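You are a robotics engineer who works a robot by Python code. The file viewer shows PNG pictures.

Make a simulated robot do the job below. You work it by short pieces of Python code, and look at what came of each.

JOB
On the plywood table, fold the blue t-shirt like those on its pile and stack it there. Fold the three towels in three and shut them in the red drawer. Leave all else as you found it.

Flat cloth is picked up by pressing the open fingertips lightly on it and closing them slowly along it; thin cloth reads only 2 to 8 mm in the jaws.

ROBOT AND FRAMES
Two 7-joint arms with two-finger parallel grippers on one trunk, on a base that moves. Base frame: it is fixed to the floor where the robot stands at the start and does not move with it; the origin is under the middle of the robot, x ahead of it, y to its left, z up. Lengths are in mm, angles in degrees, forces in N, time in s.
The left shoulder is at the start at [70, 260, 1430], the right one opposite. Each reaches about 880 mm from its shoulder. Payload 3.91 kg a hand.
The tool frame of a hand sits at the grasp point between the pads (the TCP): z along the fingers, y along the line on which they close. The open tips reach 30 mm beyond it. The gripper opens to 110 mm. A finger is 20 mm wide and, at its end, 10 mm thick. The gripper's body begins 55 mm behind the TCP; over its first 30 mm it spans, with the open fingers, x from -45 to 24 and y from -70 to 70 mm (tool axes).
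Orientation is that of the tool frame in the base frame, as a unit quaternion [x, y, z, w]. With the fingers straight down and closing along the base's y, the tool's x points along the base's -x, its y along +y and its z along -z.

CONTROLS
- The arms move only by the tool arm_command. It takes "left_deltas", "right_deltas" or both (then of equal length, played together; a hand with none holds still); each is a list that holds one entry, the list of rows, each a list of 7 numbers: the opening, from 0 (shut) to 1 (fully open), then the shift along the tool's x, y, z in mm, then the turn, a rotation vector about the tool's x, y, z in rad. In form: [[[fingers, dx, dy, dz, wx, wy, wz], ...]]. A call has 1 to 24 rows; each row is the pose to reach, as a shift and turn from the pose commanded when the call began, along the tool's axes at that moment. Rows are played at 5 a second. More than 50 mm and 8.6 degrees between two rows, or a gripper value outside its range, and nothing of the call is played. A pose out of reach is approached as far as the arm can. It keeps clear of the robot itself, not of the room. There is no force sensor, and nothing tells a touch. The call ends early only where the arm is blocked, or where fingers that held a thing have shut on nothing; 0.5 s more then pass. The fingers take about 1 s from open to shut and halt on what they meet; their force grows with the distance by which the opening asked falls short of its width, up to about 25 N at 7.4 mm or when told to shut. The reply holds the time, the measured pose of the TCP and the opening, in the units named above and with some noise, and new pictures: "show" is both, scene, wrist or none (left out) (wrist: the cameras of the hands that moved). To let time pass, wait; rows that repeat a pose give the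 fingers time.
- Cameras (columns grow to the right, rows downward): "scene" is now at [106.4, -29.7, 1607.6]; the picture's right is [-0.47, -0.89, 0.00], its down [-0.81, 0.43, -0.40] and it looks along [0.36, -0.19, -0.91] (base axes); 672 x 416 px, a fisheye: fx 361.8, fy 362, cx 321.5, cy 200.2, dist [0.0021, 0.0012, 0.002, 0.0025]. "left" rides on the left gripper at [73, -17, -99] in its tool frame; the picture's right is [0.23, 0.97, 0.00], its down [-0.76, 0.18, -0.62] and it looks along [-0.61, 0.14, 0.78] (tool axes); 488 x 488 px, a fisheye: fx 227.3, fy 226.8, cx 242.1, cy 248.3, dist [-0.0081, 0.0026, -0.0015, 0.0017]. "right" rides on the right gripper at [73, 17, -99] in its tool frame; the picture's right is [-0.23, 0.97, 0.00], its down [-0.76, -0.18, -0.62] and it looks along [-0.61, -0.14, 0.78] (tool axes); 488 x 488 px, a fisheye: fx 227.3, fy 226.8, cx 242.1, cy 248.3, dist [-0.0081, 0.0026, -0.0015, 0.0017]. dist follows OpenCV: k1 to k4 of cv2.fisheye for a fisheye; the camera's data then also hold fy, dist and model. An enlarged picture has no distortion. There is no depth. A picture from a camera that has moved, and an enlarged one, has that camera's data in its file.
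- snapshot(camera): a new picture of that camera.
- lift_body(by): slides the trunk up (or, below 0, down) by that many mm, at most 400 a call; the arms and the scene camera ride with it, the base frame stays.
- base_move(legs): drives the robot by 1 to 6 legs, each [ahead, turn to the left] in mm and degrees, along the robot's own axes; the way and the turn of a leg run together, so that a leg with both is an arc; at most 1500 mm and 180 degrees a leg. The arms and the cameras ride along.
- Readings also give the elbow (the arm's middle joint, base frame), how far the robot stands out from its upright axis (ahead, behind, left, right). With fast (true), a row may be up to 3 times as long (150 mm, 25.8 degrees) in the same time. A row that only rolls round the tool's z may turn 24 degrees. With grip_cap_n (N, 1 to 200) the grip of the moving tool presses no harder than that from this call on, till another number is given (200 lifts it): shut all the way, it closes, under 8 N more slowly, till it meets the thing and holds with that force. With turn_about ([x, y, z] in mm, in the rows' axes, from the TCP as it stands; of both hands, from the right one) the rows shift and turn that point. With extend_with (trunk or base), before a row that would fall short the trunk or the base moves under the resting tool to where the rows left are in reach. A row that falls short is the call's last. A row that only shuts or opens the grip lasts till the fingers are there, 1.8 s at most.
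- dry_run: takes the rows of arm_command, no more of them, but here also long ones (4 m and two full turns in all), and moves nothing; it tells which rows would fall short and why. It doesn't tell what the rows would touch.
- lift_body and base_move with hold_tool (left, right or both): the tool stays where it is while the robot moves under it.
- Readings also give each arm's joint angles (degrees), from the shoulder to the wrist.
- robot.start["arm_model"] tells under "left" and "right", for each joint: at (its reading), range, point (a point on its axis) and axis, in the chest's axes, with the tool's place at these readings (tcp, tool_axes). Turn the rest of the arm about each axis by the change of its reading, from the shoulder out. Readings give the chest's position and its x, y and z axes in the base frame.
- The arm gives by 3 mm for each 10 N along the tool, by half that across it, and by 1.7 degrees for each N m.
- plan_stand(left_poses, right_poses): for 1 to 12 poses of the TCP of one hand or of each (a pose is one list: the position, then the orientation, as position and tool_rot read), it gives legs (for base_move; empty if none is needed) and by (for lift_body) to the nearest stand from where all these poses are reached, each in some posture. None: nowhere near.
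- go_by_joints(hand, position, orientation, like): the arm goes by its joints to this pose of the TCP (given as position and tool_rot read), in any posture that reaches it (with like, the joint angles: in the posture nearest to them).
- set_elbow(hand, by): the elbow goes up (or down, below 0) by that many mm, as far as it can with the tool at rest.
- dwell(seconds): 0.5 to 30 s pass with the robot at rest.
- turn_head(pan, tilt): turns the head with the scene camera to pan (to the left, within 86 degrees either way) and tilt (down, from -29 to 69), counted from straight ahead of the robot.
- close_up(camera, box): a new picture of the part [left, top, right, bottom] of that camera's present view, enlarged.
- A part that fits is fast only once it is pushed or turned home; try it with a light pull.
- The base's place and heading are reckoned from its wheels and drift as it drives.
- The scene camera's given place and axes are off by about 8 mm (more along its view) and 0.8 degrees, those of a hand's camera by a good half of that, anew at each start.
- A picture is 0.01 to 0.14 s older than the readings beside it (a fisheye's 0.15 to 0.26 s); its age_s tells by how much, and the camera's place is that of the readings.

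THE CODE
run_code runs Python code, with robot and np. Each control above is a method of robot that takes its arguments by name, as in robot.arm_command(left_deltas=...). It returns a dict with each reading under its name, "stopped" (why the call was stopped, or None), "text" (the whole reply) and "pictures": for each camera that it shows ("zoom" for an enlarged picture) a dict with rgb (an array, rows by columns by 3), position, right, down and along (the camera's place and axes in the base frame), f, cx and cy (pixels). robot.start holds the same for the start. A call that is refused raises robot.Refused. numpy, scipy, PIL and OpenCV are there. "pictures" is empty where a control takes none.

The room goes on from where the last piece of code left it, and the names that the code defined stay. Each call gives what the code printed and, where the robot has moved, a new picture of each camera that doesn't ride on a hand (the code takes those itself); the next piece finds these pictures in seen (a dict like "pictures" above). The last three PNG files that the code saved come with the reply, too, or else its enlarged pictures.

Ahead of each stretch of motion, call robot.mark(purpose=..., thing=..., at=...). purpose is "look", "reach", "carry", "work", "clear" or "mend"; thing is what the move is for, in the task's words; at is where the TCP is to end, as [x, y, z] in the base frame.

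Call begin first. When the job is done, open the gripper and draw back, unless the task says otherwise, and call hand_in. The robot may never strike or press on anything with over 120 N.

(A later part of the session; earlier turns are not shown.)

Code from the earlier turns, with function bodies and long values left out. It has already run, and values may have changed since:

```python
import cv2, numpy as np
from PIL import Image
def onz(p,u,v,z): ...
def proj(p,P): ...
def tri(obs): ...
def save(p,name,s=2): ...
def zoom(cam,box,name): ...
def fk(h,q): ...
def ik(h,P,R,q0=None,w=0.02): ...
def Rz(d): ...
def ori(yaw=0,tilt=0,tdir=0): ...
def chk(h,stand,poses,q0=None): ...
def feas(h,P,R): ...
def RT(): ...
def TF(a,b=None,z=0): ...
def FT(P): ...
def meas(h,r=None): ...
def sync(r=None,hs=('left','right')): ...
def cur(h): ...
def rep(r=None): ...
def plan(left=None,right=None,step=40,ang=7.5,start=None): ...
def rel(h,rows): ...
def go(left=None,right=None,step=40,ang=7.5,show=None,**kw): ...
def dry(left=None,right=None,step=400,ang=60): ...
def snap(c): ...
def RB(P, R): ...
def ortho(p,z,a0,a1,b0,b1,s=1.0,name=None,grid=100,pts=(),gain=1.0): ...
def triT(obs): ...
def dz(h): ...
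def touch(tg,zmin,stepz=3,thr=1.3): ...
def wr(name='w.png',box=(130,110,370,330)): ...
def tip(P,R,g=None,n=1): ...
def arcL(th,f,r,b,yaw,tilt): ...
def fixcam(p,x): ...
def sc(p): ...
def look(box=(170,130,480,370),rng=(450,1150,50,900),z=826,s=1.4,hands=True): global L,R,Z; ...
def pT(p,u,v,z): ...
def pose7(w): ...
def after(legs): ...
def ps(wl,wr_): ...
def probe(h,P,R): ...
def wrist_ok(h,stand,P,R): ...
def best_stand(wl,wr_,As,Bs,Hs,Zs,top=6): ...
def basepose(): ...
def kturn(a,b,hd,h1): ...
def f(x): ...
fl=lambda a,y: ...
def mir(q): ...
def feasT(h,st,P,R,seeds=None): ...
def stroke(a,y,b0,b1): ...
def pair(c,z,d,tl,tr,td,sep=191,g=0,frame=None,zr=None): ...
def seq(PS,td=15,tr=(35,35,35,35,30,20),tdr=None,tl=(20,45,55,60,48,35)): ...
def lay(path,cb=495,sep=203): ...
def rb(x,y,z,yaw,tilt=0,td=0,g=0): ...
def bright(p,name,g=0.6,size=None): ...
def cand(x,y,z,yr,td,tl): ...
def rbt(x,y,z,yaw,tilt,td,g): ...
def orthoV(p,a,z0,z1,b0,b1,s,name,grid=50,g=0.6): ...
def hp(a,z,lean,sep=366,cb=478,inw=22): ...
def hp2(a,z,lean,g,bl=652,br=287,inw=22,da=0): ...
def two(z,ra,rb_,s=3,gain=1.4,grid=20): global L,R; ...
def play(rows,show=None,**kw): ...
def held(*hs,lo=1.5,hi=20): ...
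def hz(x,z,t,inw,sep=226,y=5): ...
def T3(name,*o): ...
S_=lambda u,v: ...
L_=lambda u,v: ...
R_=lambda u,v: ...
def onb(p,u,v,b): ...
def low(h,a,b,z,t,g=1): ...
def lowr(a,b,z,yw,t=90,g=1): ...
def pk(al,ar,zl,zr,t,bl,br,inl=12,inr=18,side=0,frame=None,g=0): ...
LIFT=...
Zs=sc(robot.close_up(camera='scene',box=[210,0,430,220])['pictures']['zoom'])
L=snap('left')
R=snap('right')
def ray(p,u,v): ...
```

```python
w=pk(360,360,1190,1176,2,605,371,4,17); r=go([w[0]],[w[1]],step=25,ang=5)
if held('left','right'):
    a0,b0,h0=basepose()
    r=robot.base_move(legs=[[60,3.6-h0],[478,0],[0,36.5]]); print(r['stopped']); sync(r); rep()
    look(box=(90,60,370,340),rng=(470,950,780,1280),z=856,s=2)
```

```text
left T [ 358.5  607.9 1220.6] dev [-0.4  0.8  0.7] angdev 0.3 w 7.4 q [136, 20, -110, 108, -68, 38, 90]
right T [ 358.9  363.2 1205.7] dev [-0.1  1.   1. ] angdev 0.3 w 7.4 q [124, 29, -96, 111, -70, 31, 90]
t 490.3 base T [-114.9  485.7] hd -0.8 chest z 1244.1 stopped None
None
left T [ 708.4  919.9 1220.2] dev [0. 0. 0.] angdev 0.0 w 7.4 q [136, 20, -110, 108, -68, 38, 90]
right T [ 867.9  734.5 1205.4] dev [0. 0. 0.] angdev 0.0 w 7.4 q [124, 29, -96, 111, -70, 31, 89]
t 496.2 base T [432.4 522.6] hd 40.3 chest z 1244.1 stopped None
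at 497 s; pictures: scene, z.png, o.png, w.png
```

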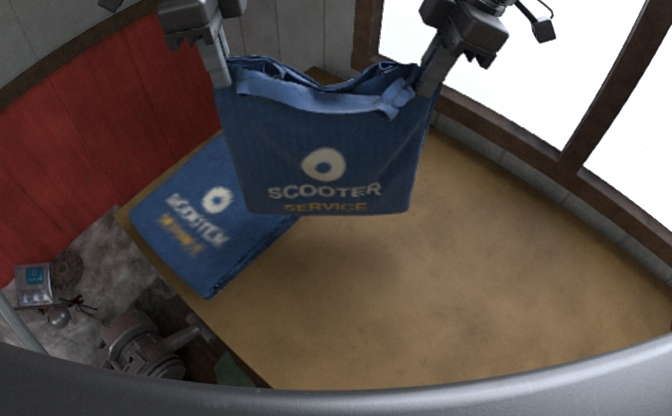

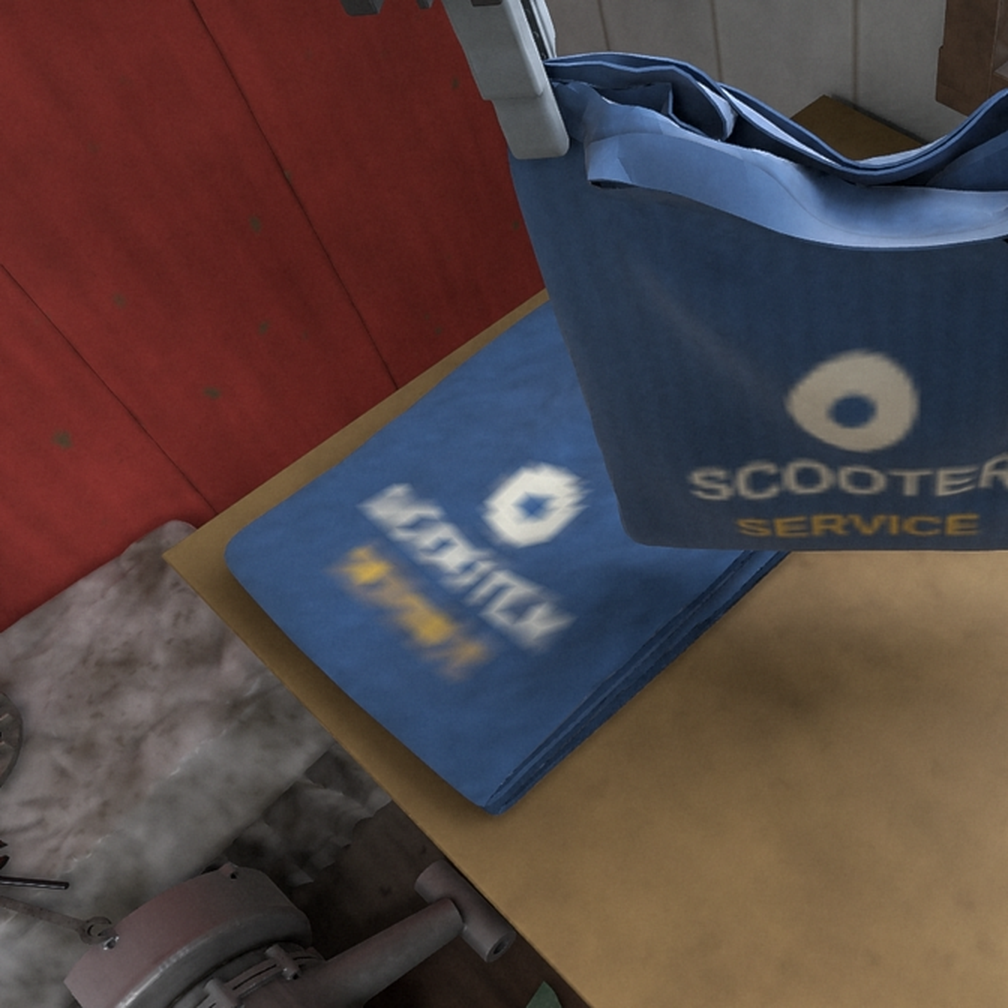

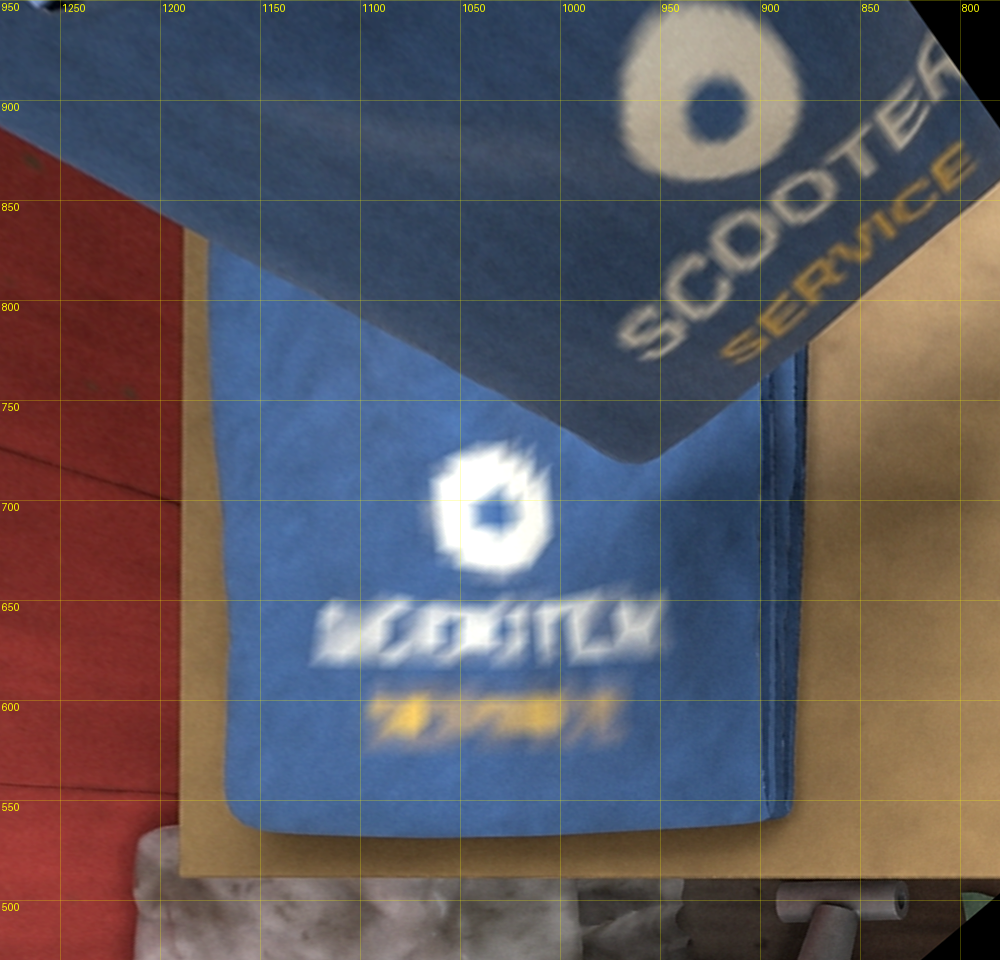

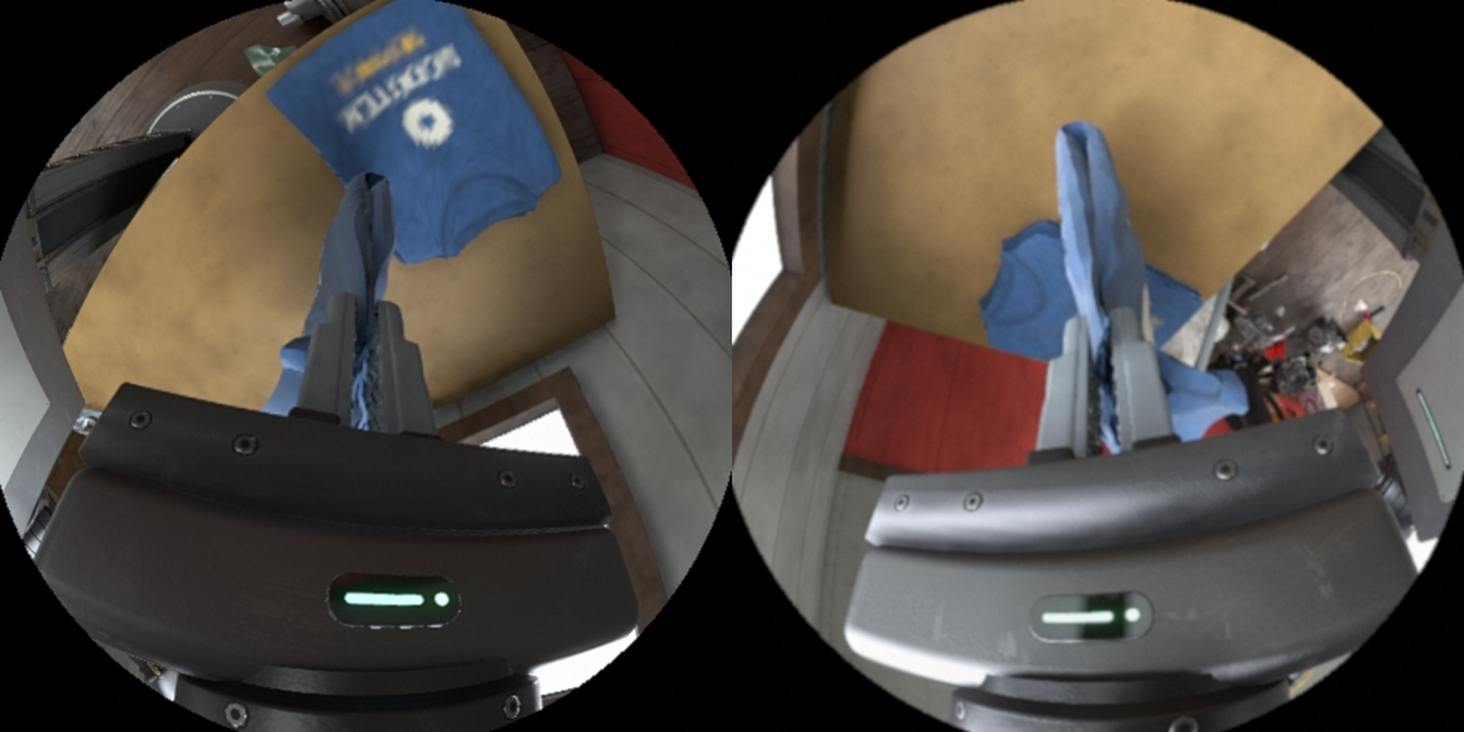

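```python
BL,BR=1158,920
W0=[pk(640,705,1188,1174,0,1040,815,3,20),pk(548,548,1165,1150,-13,BL,BR,0,25)]
W1=[pk(548,548,1150,1134,-13,BL,BR,0,25),pk(587,587,1133,1117,-12,BL,BR,0,24),pk(682,674,1038,1030,-7,BL,BR,-3,21),pk(782,766,938,938,-2,BL,BR,-6,18),pk(826,810,884,884,0,BL,BR,-8,18)]
W2=[pk(845,829,882,882,6,BL,BR,-8,18,g=.28),pk(885,869,882,882,18,BL,BR,-10,18,g=.28)]
W0[0]=(tip((640,1030,1188),Rz(20)@pk(0,0,0,0,-6,0,0,2,21)[0][1],0),tip((720,808,1174),Rz(20)@pk(0,0,0,0,-6,0,0,2,21)[1][1],0))
W=W0+W1+W2
r=dry([w[0] for w in W],[w[1] for w in W],step=60,ang=15)
if 'every row' in r['text']:
    r=go([w[0] for w in W0],[w[1] for w in W0],step=22,ang=5)
    robot.dwell(seconds=1.0)
    look(box=(40,60,320,340),rng=(470,950,780,1280),z=870,s=2)
```

```text
every row is in reach
left T [ 556.2 1157.6 1194.3] dev [ 1.5 -0.4  0.1] angdev 0.3 w 7.4 q [141, 28, -148, 90, -80, 44, -2]
right T [ 555.9  907.6 1175.8] dev [ 1.8  0.3 -0.7] angdev 0.3 w 7.4 q [119, -15, -83, 100, -63, 7, 168]
t 501.3 base T [432.4 522.6] hd 40.3 chest z 1244.2 stopped None
at 503 s; pictures: scene, z.png, o.png, w.png
```

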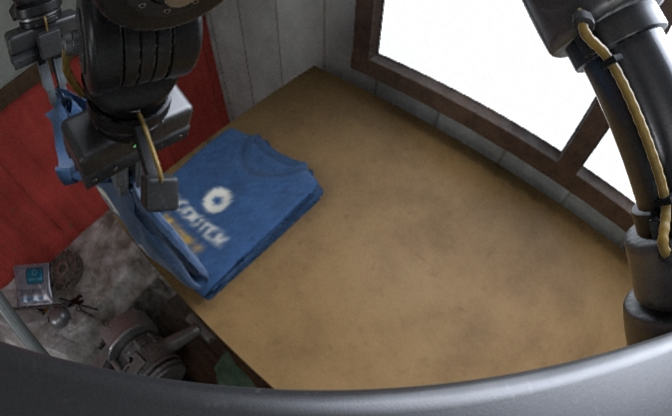

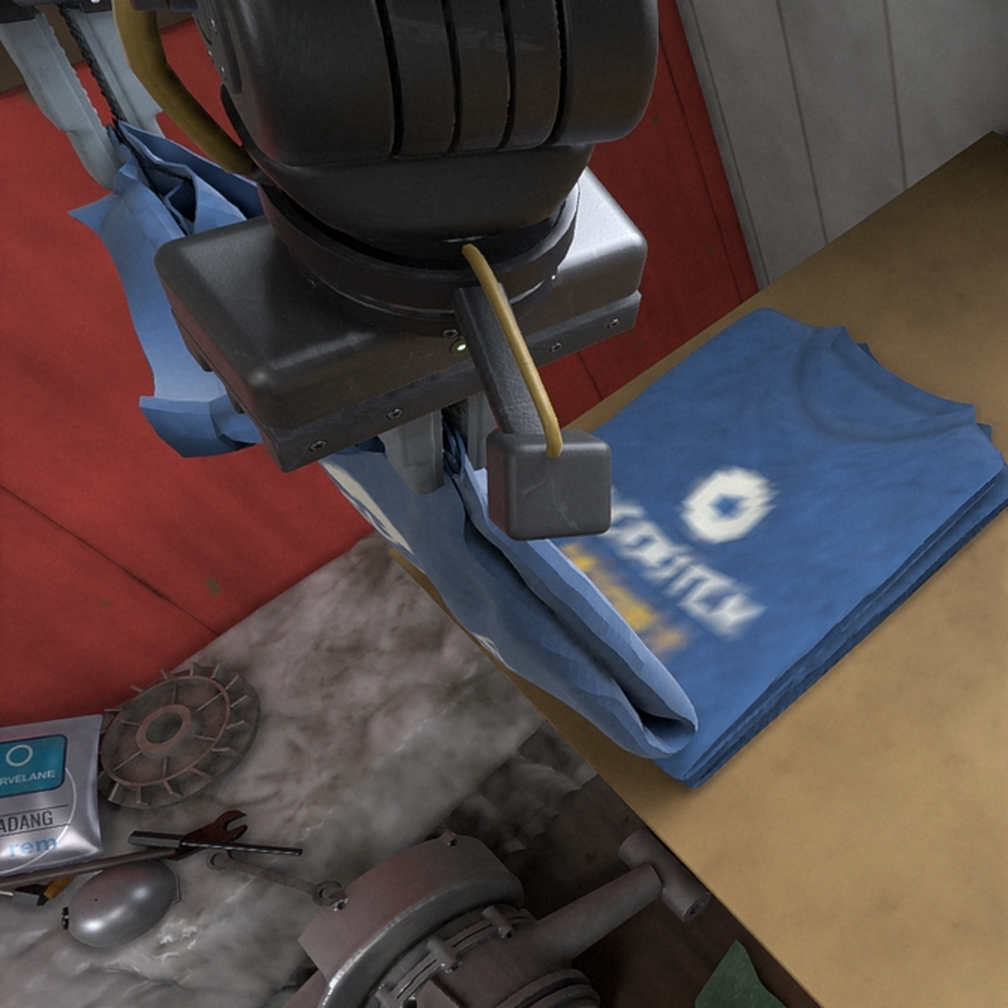

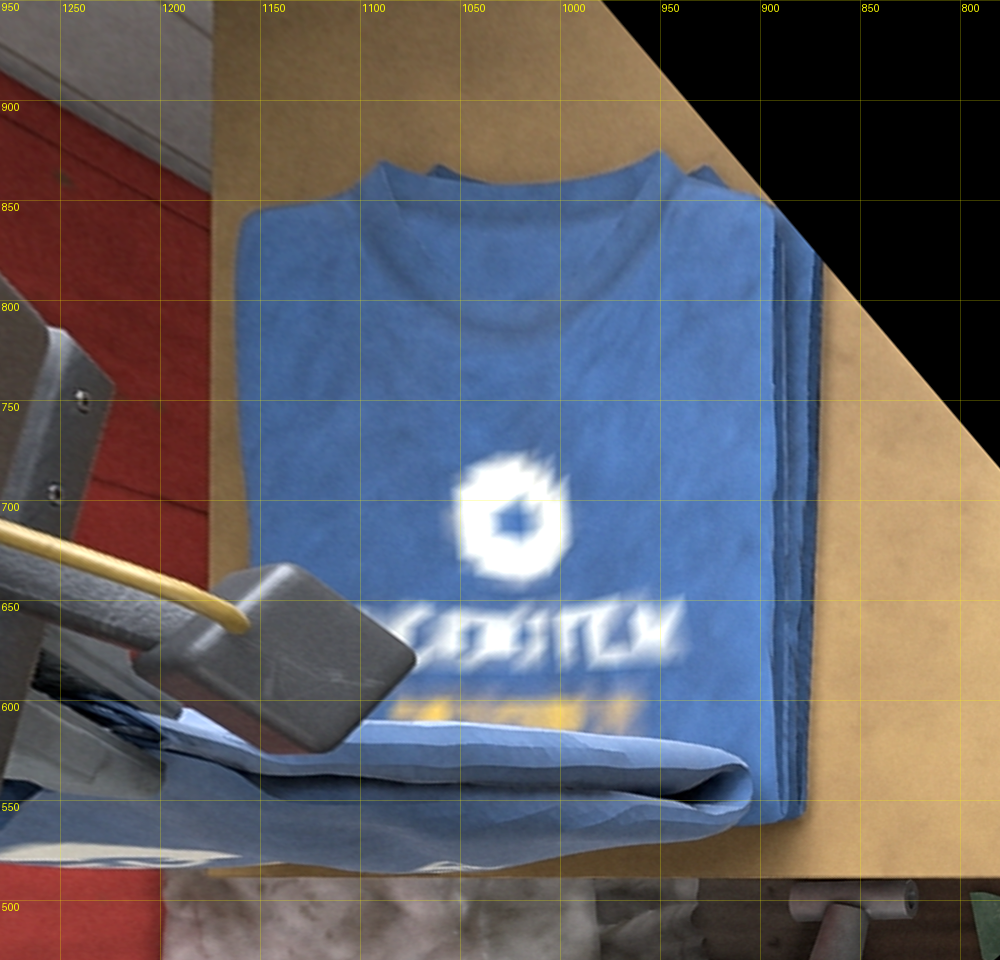

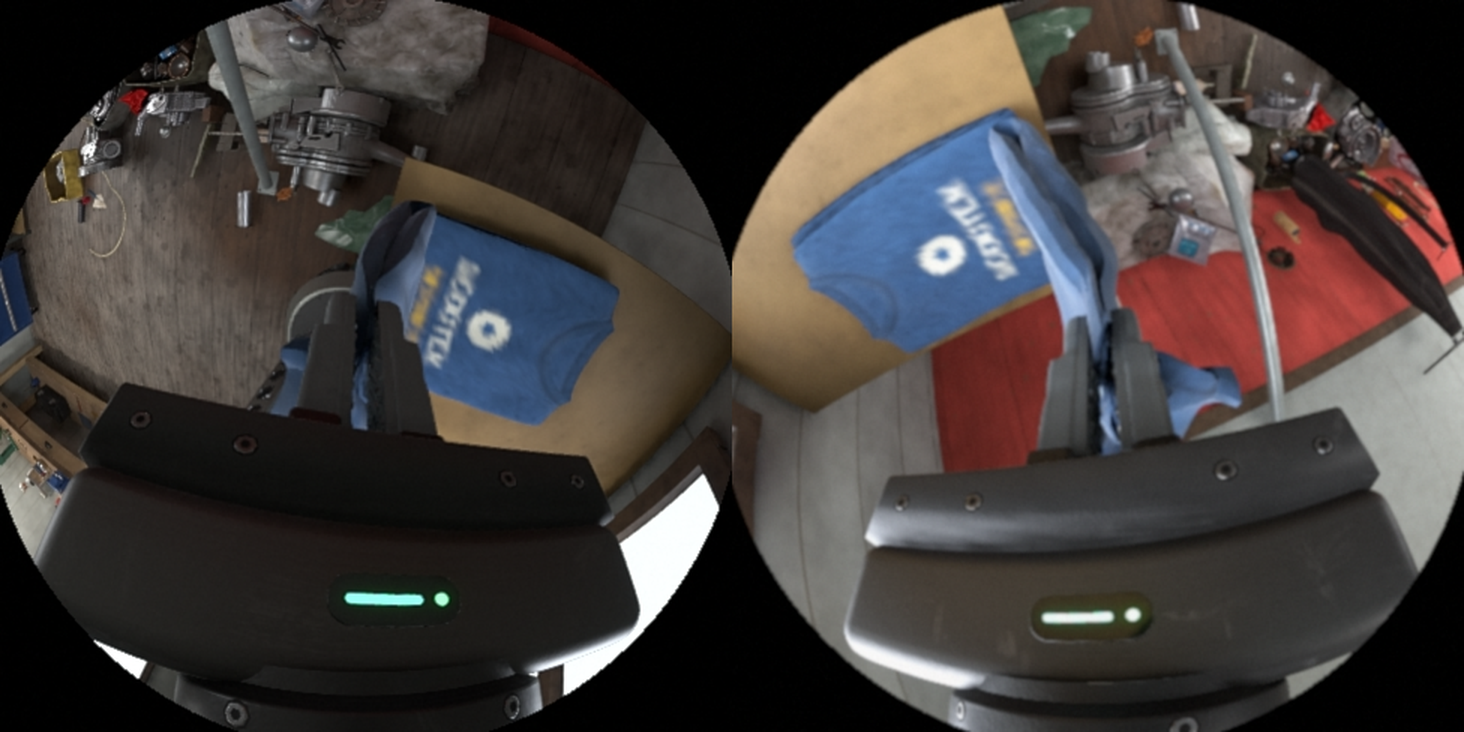

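```python
BL,BR=1152,914; da=-14
W1=[pk(548+da,548+da,1150,1134,-15,BL,BR,0,26),pk(587+da,587+da,1133,1117,-13,BL,BR,0,25),pk(682+da,674+da,1038,1030,-8,BL,BR,-2,21)]
W1b=[pk(782+da,766+da,938,938,-4,BL,BR,-4,18),pk(826+da,810+da,886,886,-2,BL,BR,-5,18)]
r=dry([w[0] for w in W1+W1b],[w[1] for w in W1+W1b],step=30,ang=10)
if 'every row' in r['text']:
    r=go([w[0] for w in W1],[w[1] for w in W1],step=18,ang=5)
    look(box=(60,60,340,340),rng=(470,950,780,1280),z=870,s=2)
```

```text
every row is in reach
left T [ 672.8 1150.9 1067.9] dev [ 0.6 -0.1  0.2] angdev 0.2 w 7.4 q [119, 22, -136, 80, -71, 32, 9]
right T [ 665.6  902.9 1057. ] dev [ 1.7 -0.4 -0.7] angdev 0.2 w 7.4 q [107, -7, -98, 102, -59, 0, 154]
t 506.2 base T [432.4 522.6] hd 40.3 chest z 1243.2 stopped None
at 507 s; pictures: scene, z.png, o.png, w.png
```

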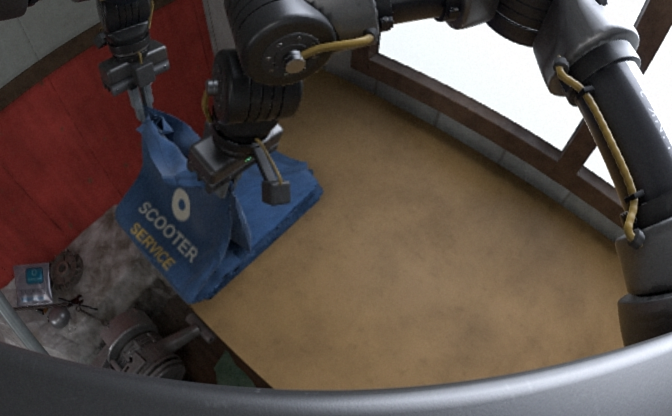

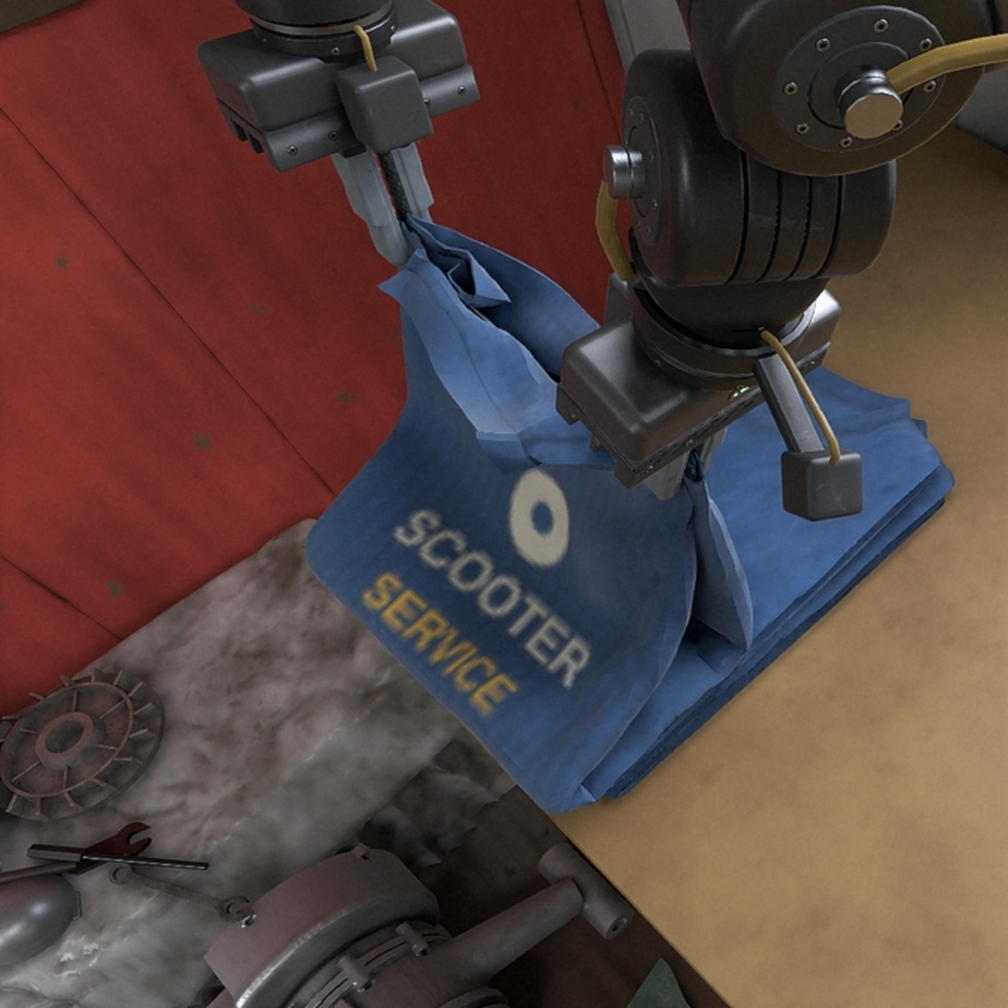

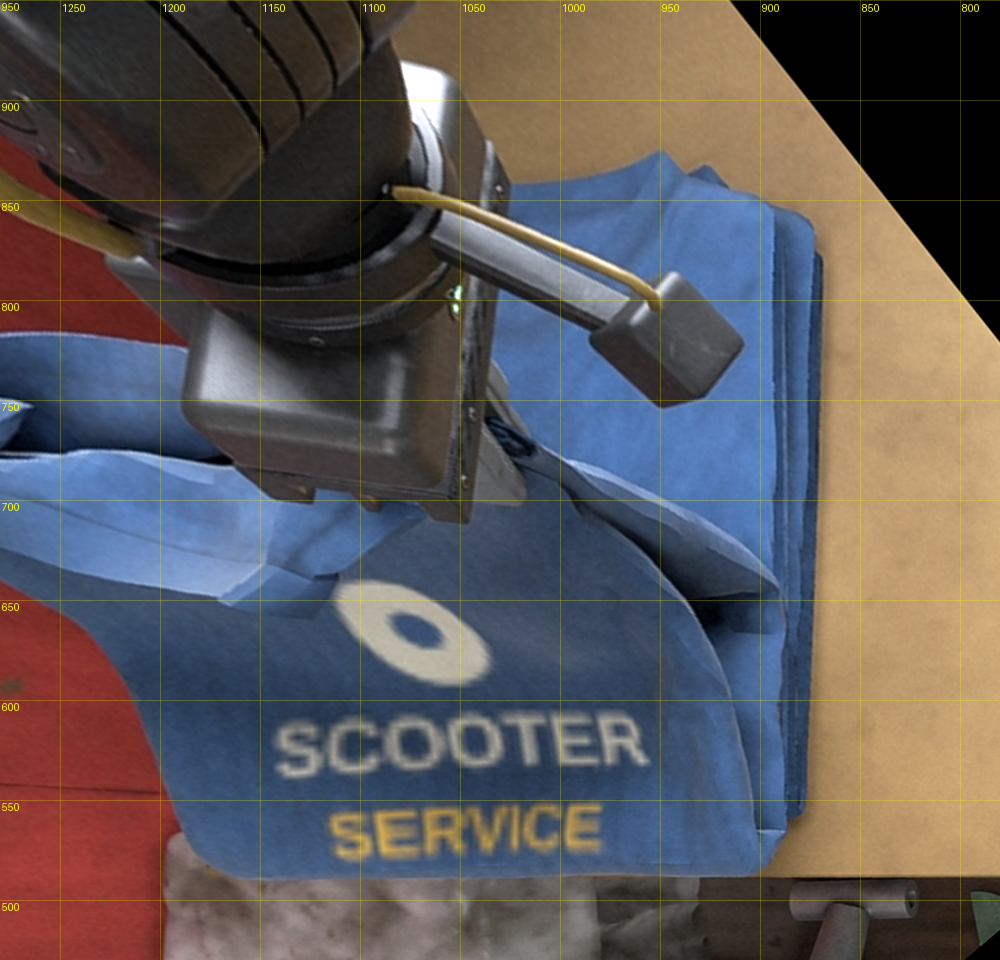

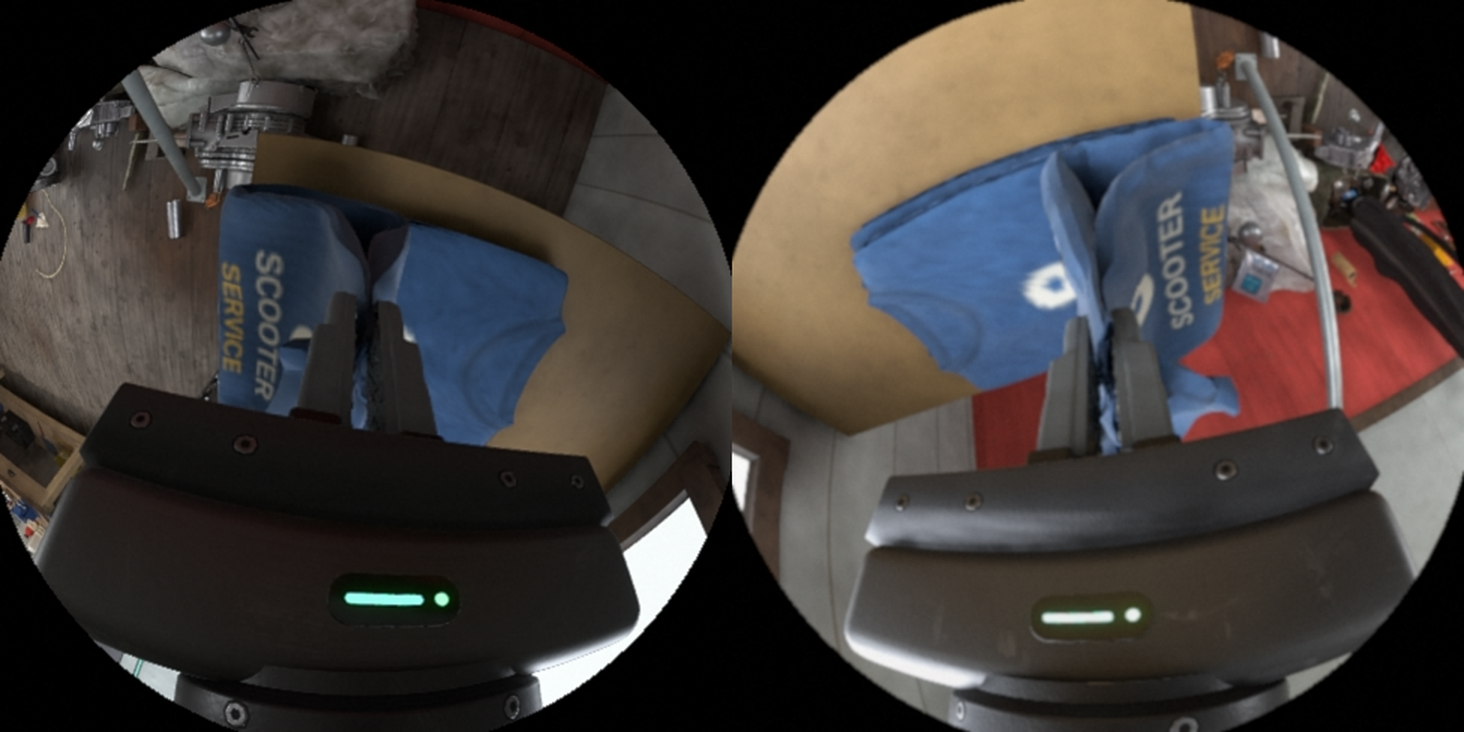

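```python
W=[pk(712,703,1034,1026,-6,BL,BR,-3,20),pk(772,758,965,963,-3,BL,BR,-4,18)]
r=go([w[0] for w in W],[w[1] for w in W],step=15,ang=5)
look(box=(70,70,340,340),rng=(470,950,780,1280),z=872,s=2)
```

```text
left T [ 774.5 1149.5  995.1] dev [ 1.  -0.4  0.2] angdev 0.1 w 7.4 q [104, 11, -130, 56, -69, 28, 5]
right T [760.6 904.3 990.7] dev [ 1.1 -0.4 -0.8] angdev 0.3 w 7.4 q [102, -2, -108, 95, -56, -1, 139]
t 509.4 base T [432.4 522.6] hd 40.3 chest z 1244.6 stopped None
at 510 s; pictures: scene, z.png, o.png, w.png
```

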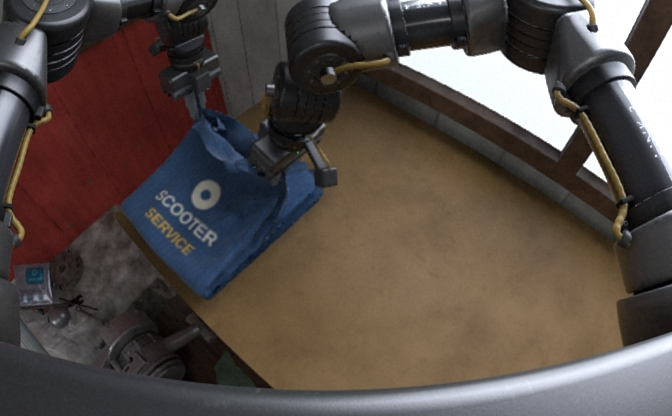

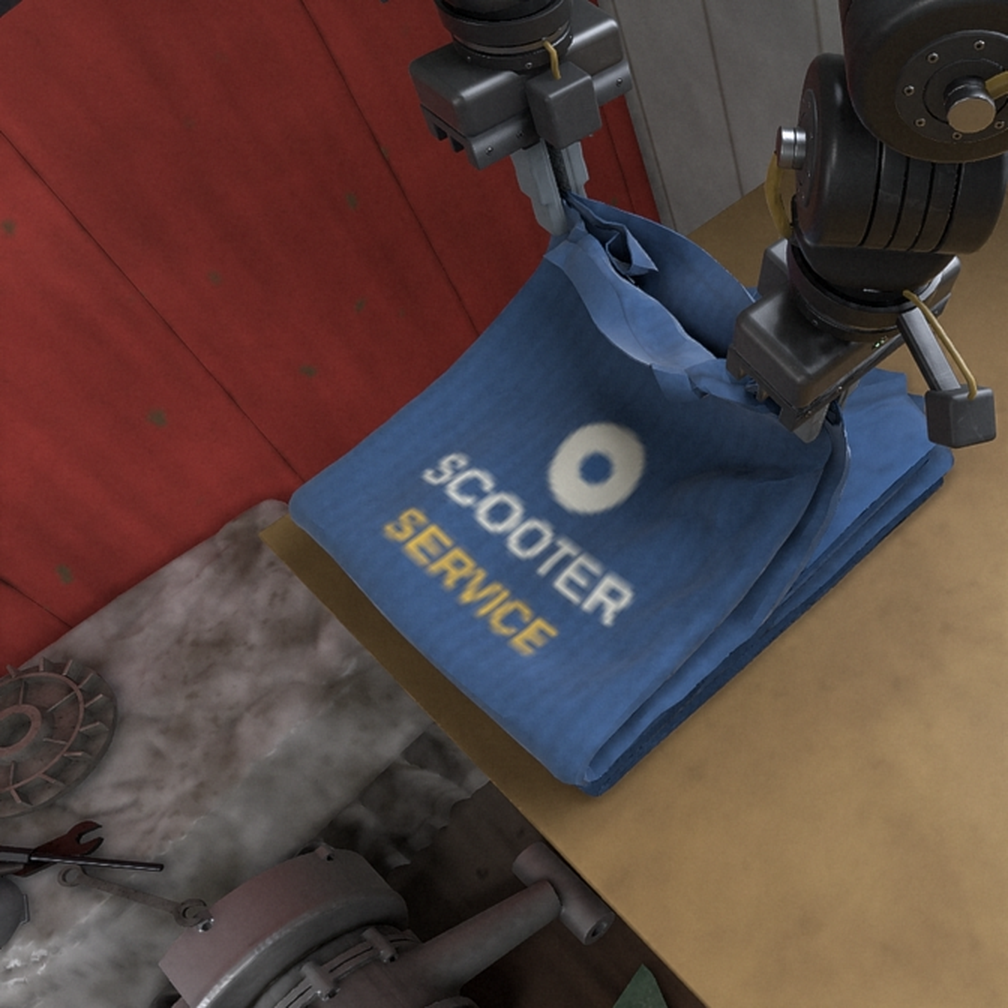

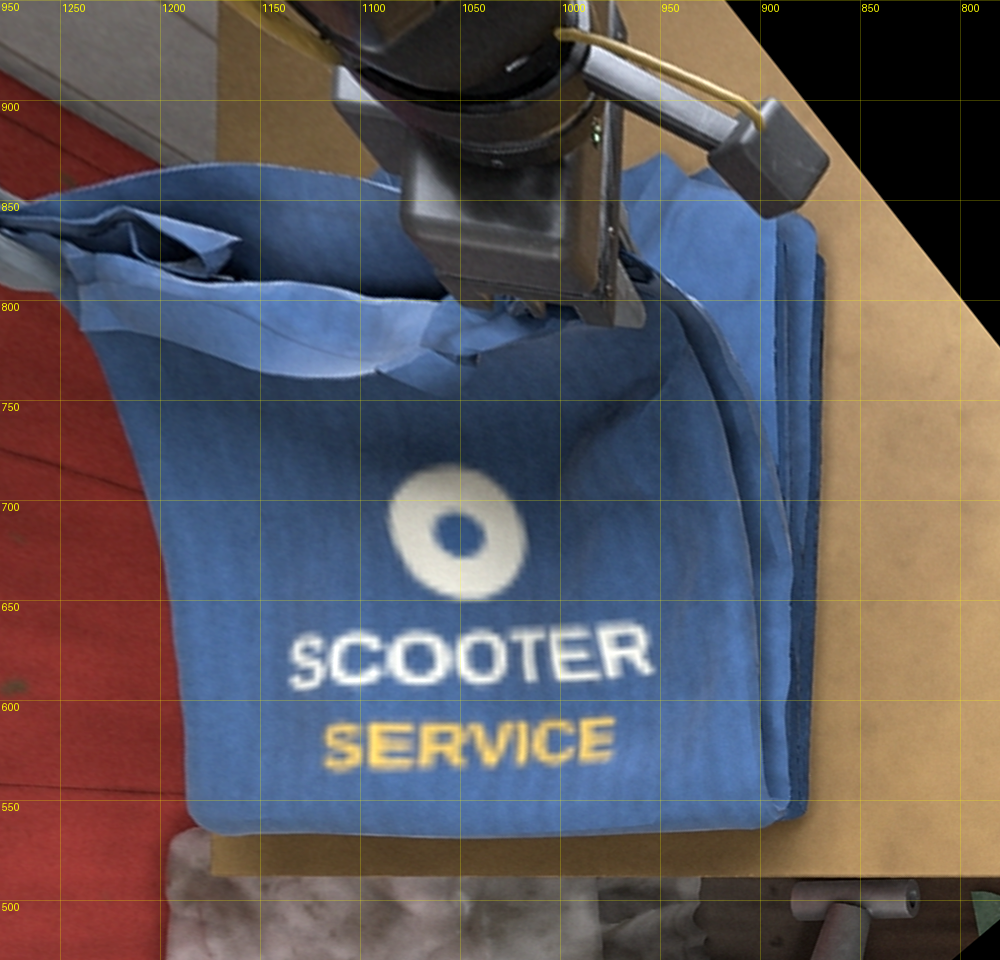

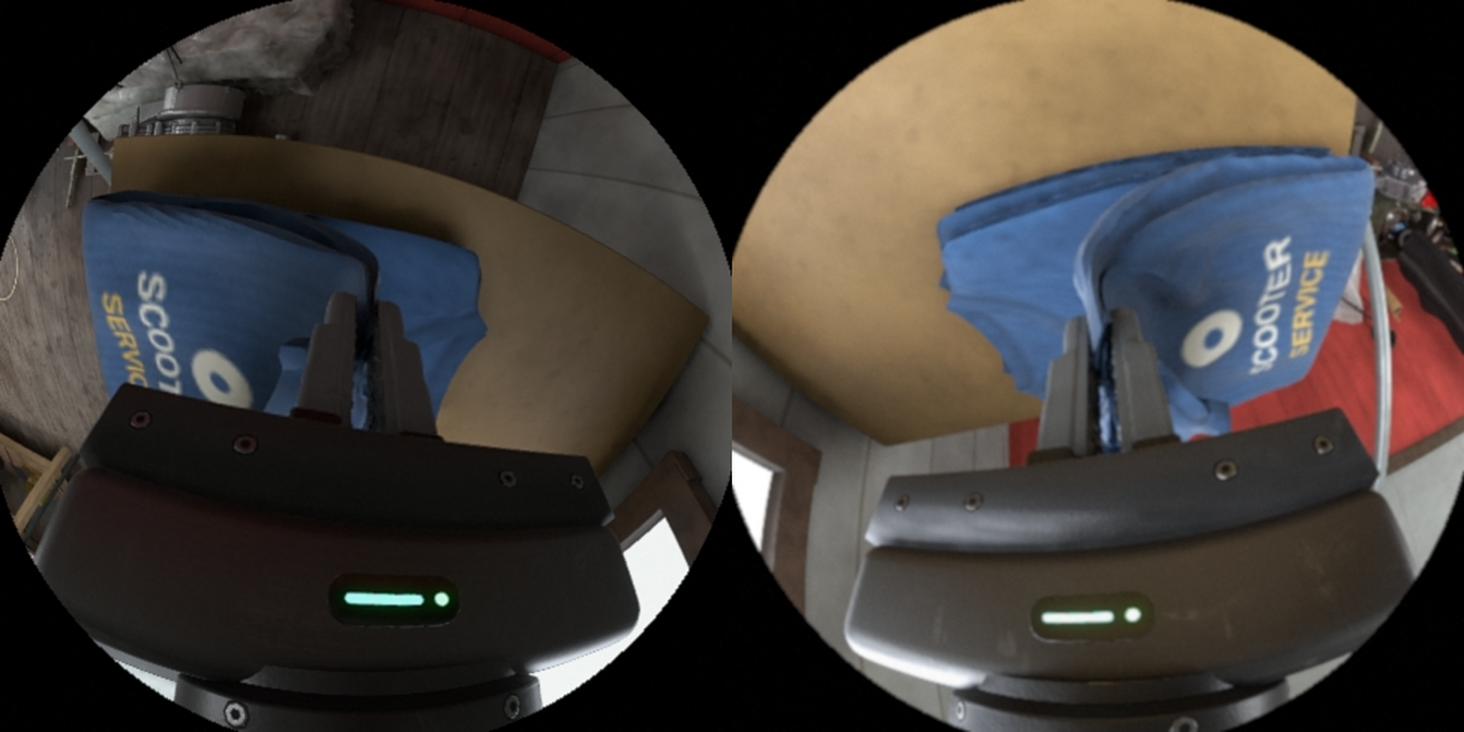

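```python
rep()
look(box=(150,60,480,390),rng=(450,1150,750,1300),z=860,s=1.4)
```

```text
left T [ 774.5 1149.5  995.1] dev [ 1.  -0.4  0.2] angdev 0.1 w 7.4 q [104, 11, -130, 56, -69, 28, 5]
right T [760.6 904.3 990.7] dev [ 1.1 -0.4 -0.8] angdev 0.3 w 7.4 q [102, -2, -108, 95, -56, -1, 139]
t 509.4 base T [432.4 522.6] hd 40.3 chest z 1244.6 stopped None
at 510 s; pictures: z.png, o.png, w.png
```

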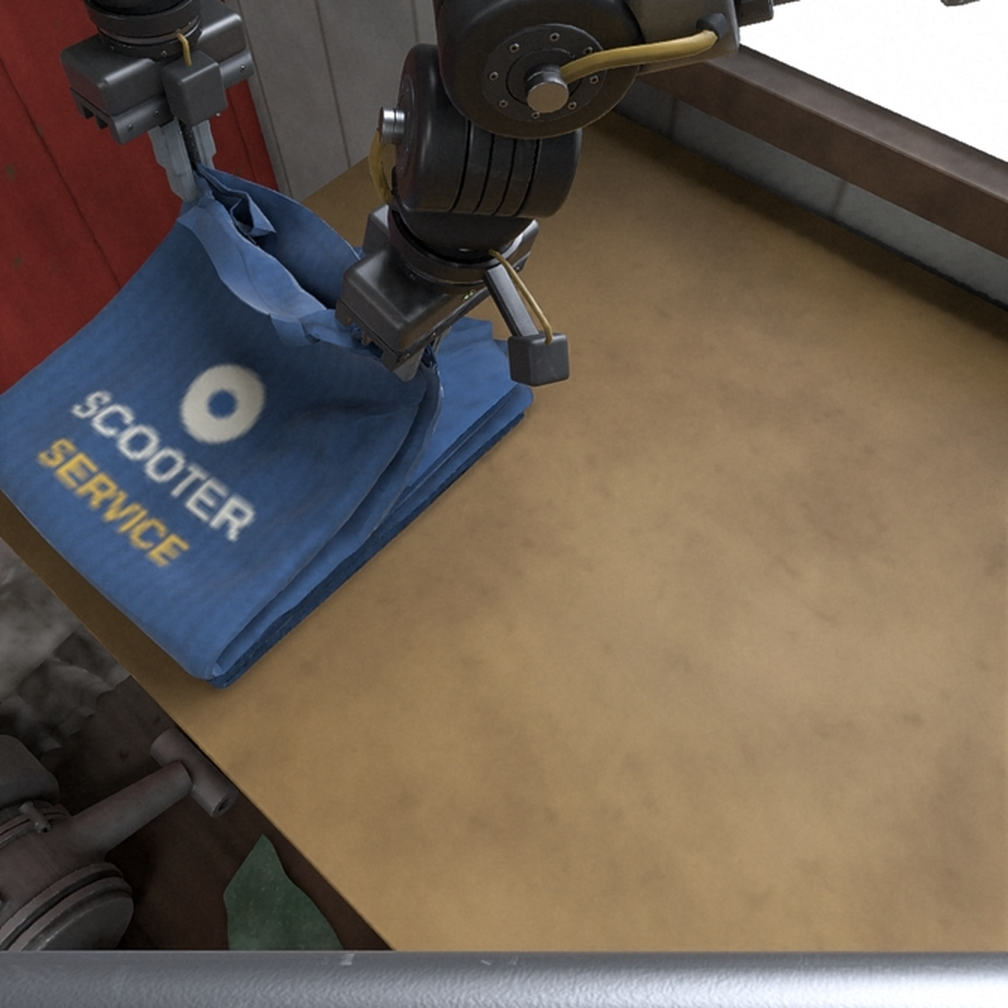

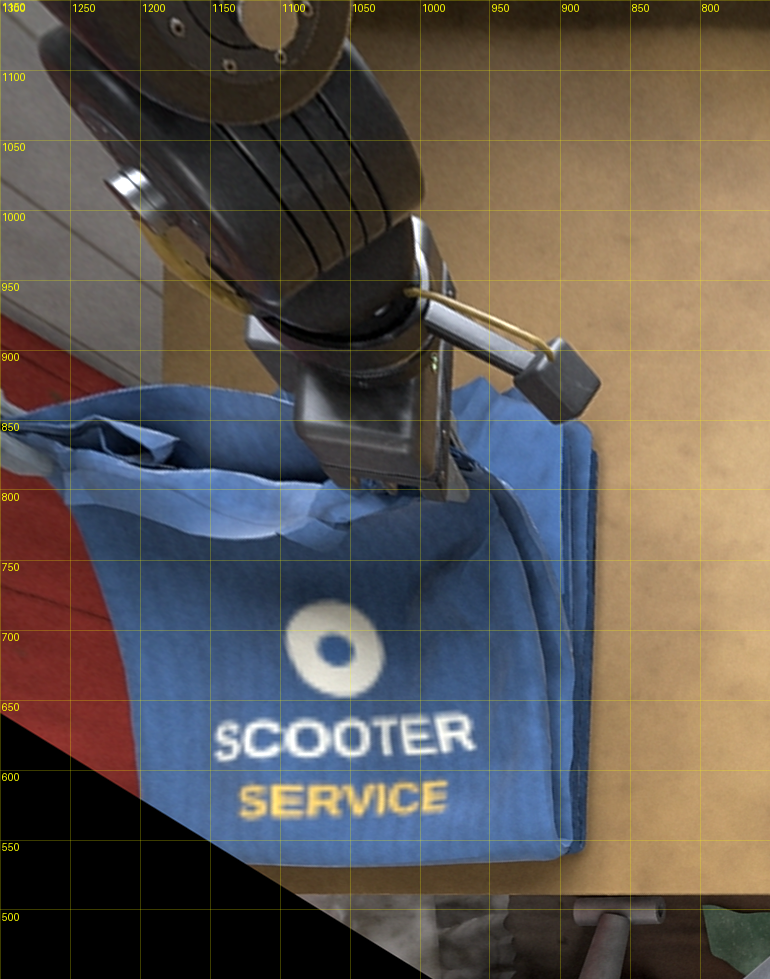

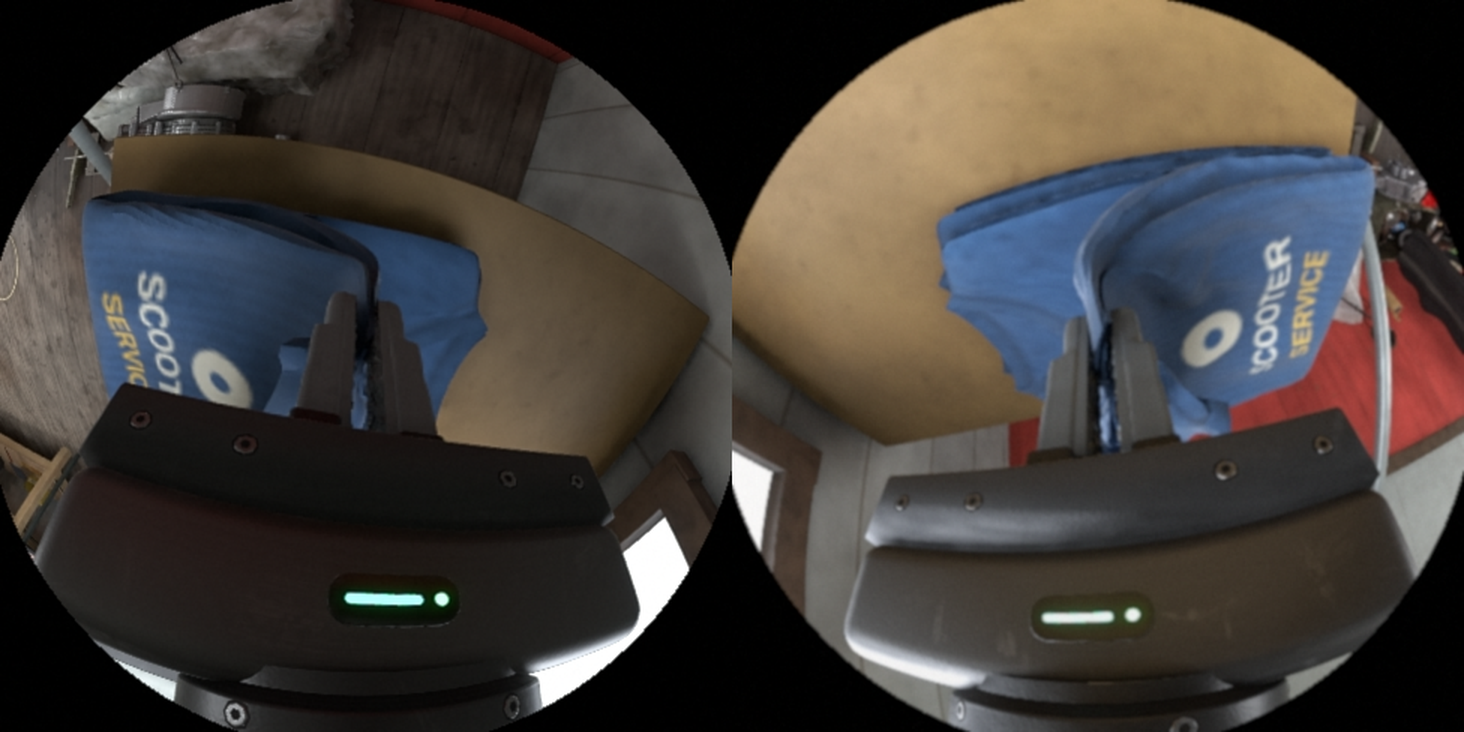

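```python
w1=pk(800,785,925,925,-3,BL,BR,-4,18); w2=pk(826,810,886,886,-2,BL,BR,-5,18)
robot.mark(purpose='carry',thing='blue t-shirt',at=TF(w2[1][0]).tolist())
go([w1[0],w2[0]],[w1[1],w2[1]],step=18)
look(box=(130,80,460,410),rng=(450,1000,800,1300),z=868,s=1.8)
```

```text
left T [ 827.9 1149.   917. ] dev [ 0.8 -0.4  1.1] angdev 0.2 w 7.7 q [91, -3, -144, 28, -61, 42, 2]
right T [813.1 904.9 913.5] dev [ 2.1  0.2 -1. ] angdev 0.2 w 7.7 q [95, 0, -115, 87, -50, -3, 129]
t 512.5 base T [432.4 522.6] hd 40.3 chest z 1241.7 stopped None
at 513 s; pictures: scene, z.png, o.png, w.png
```

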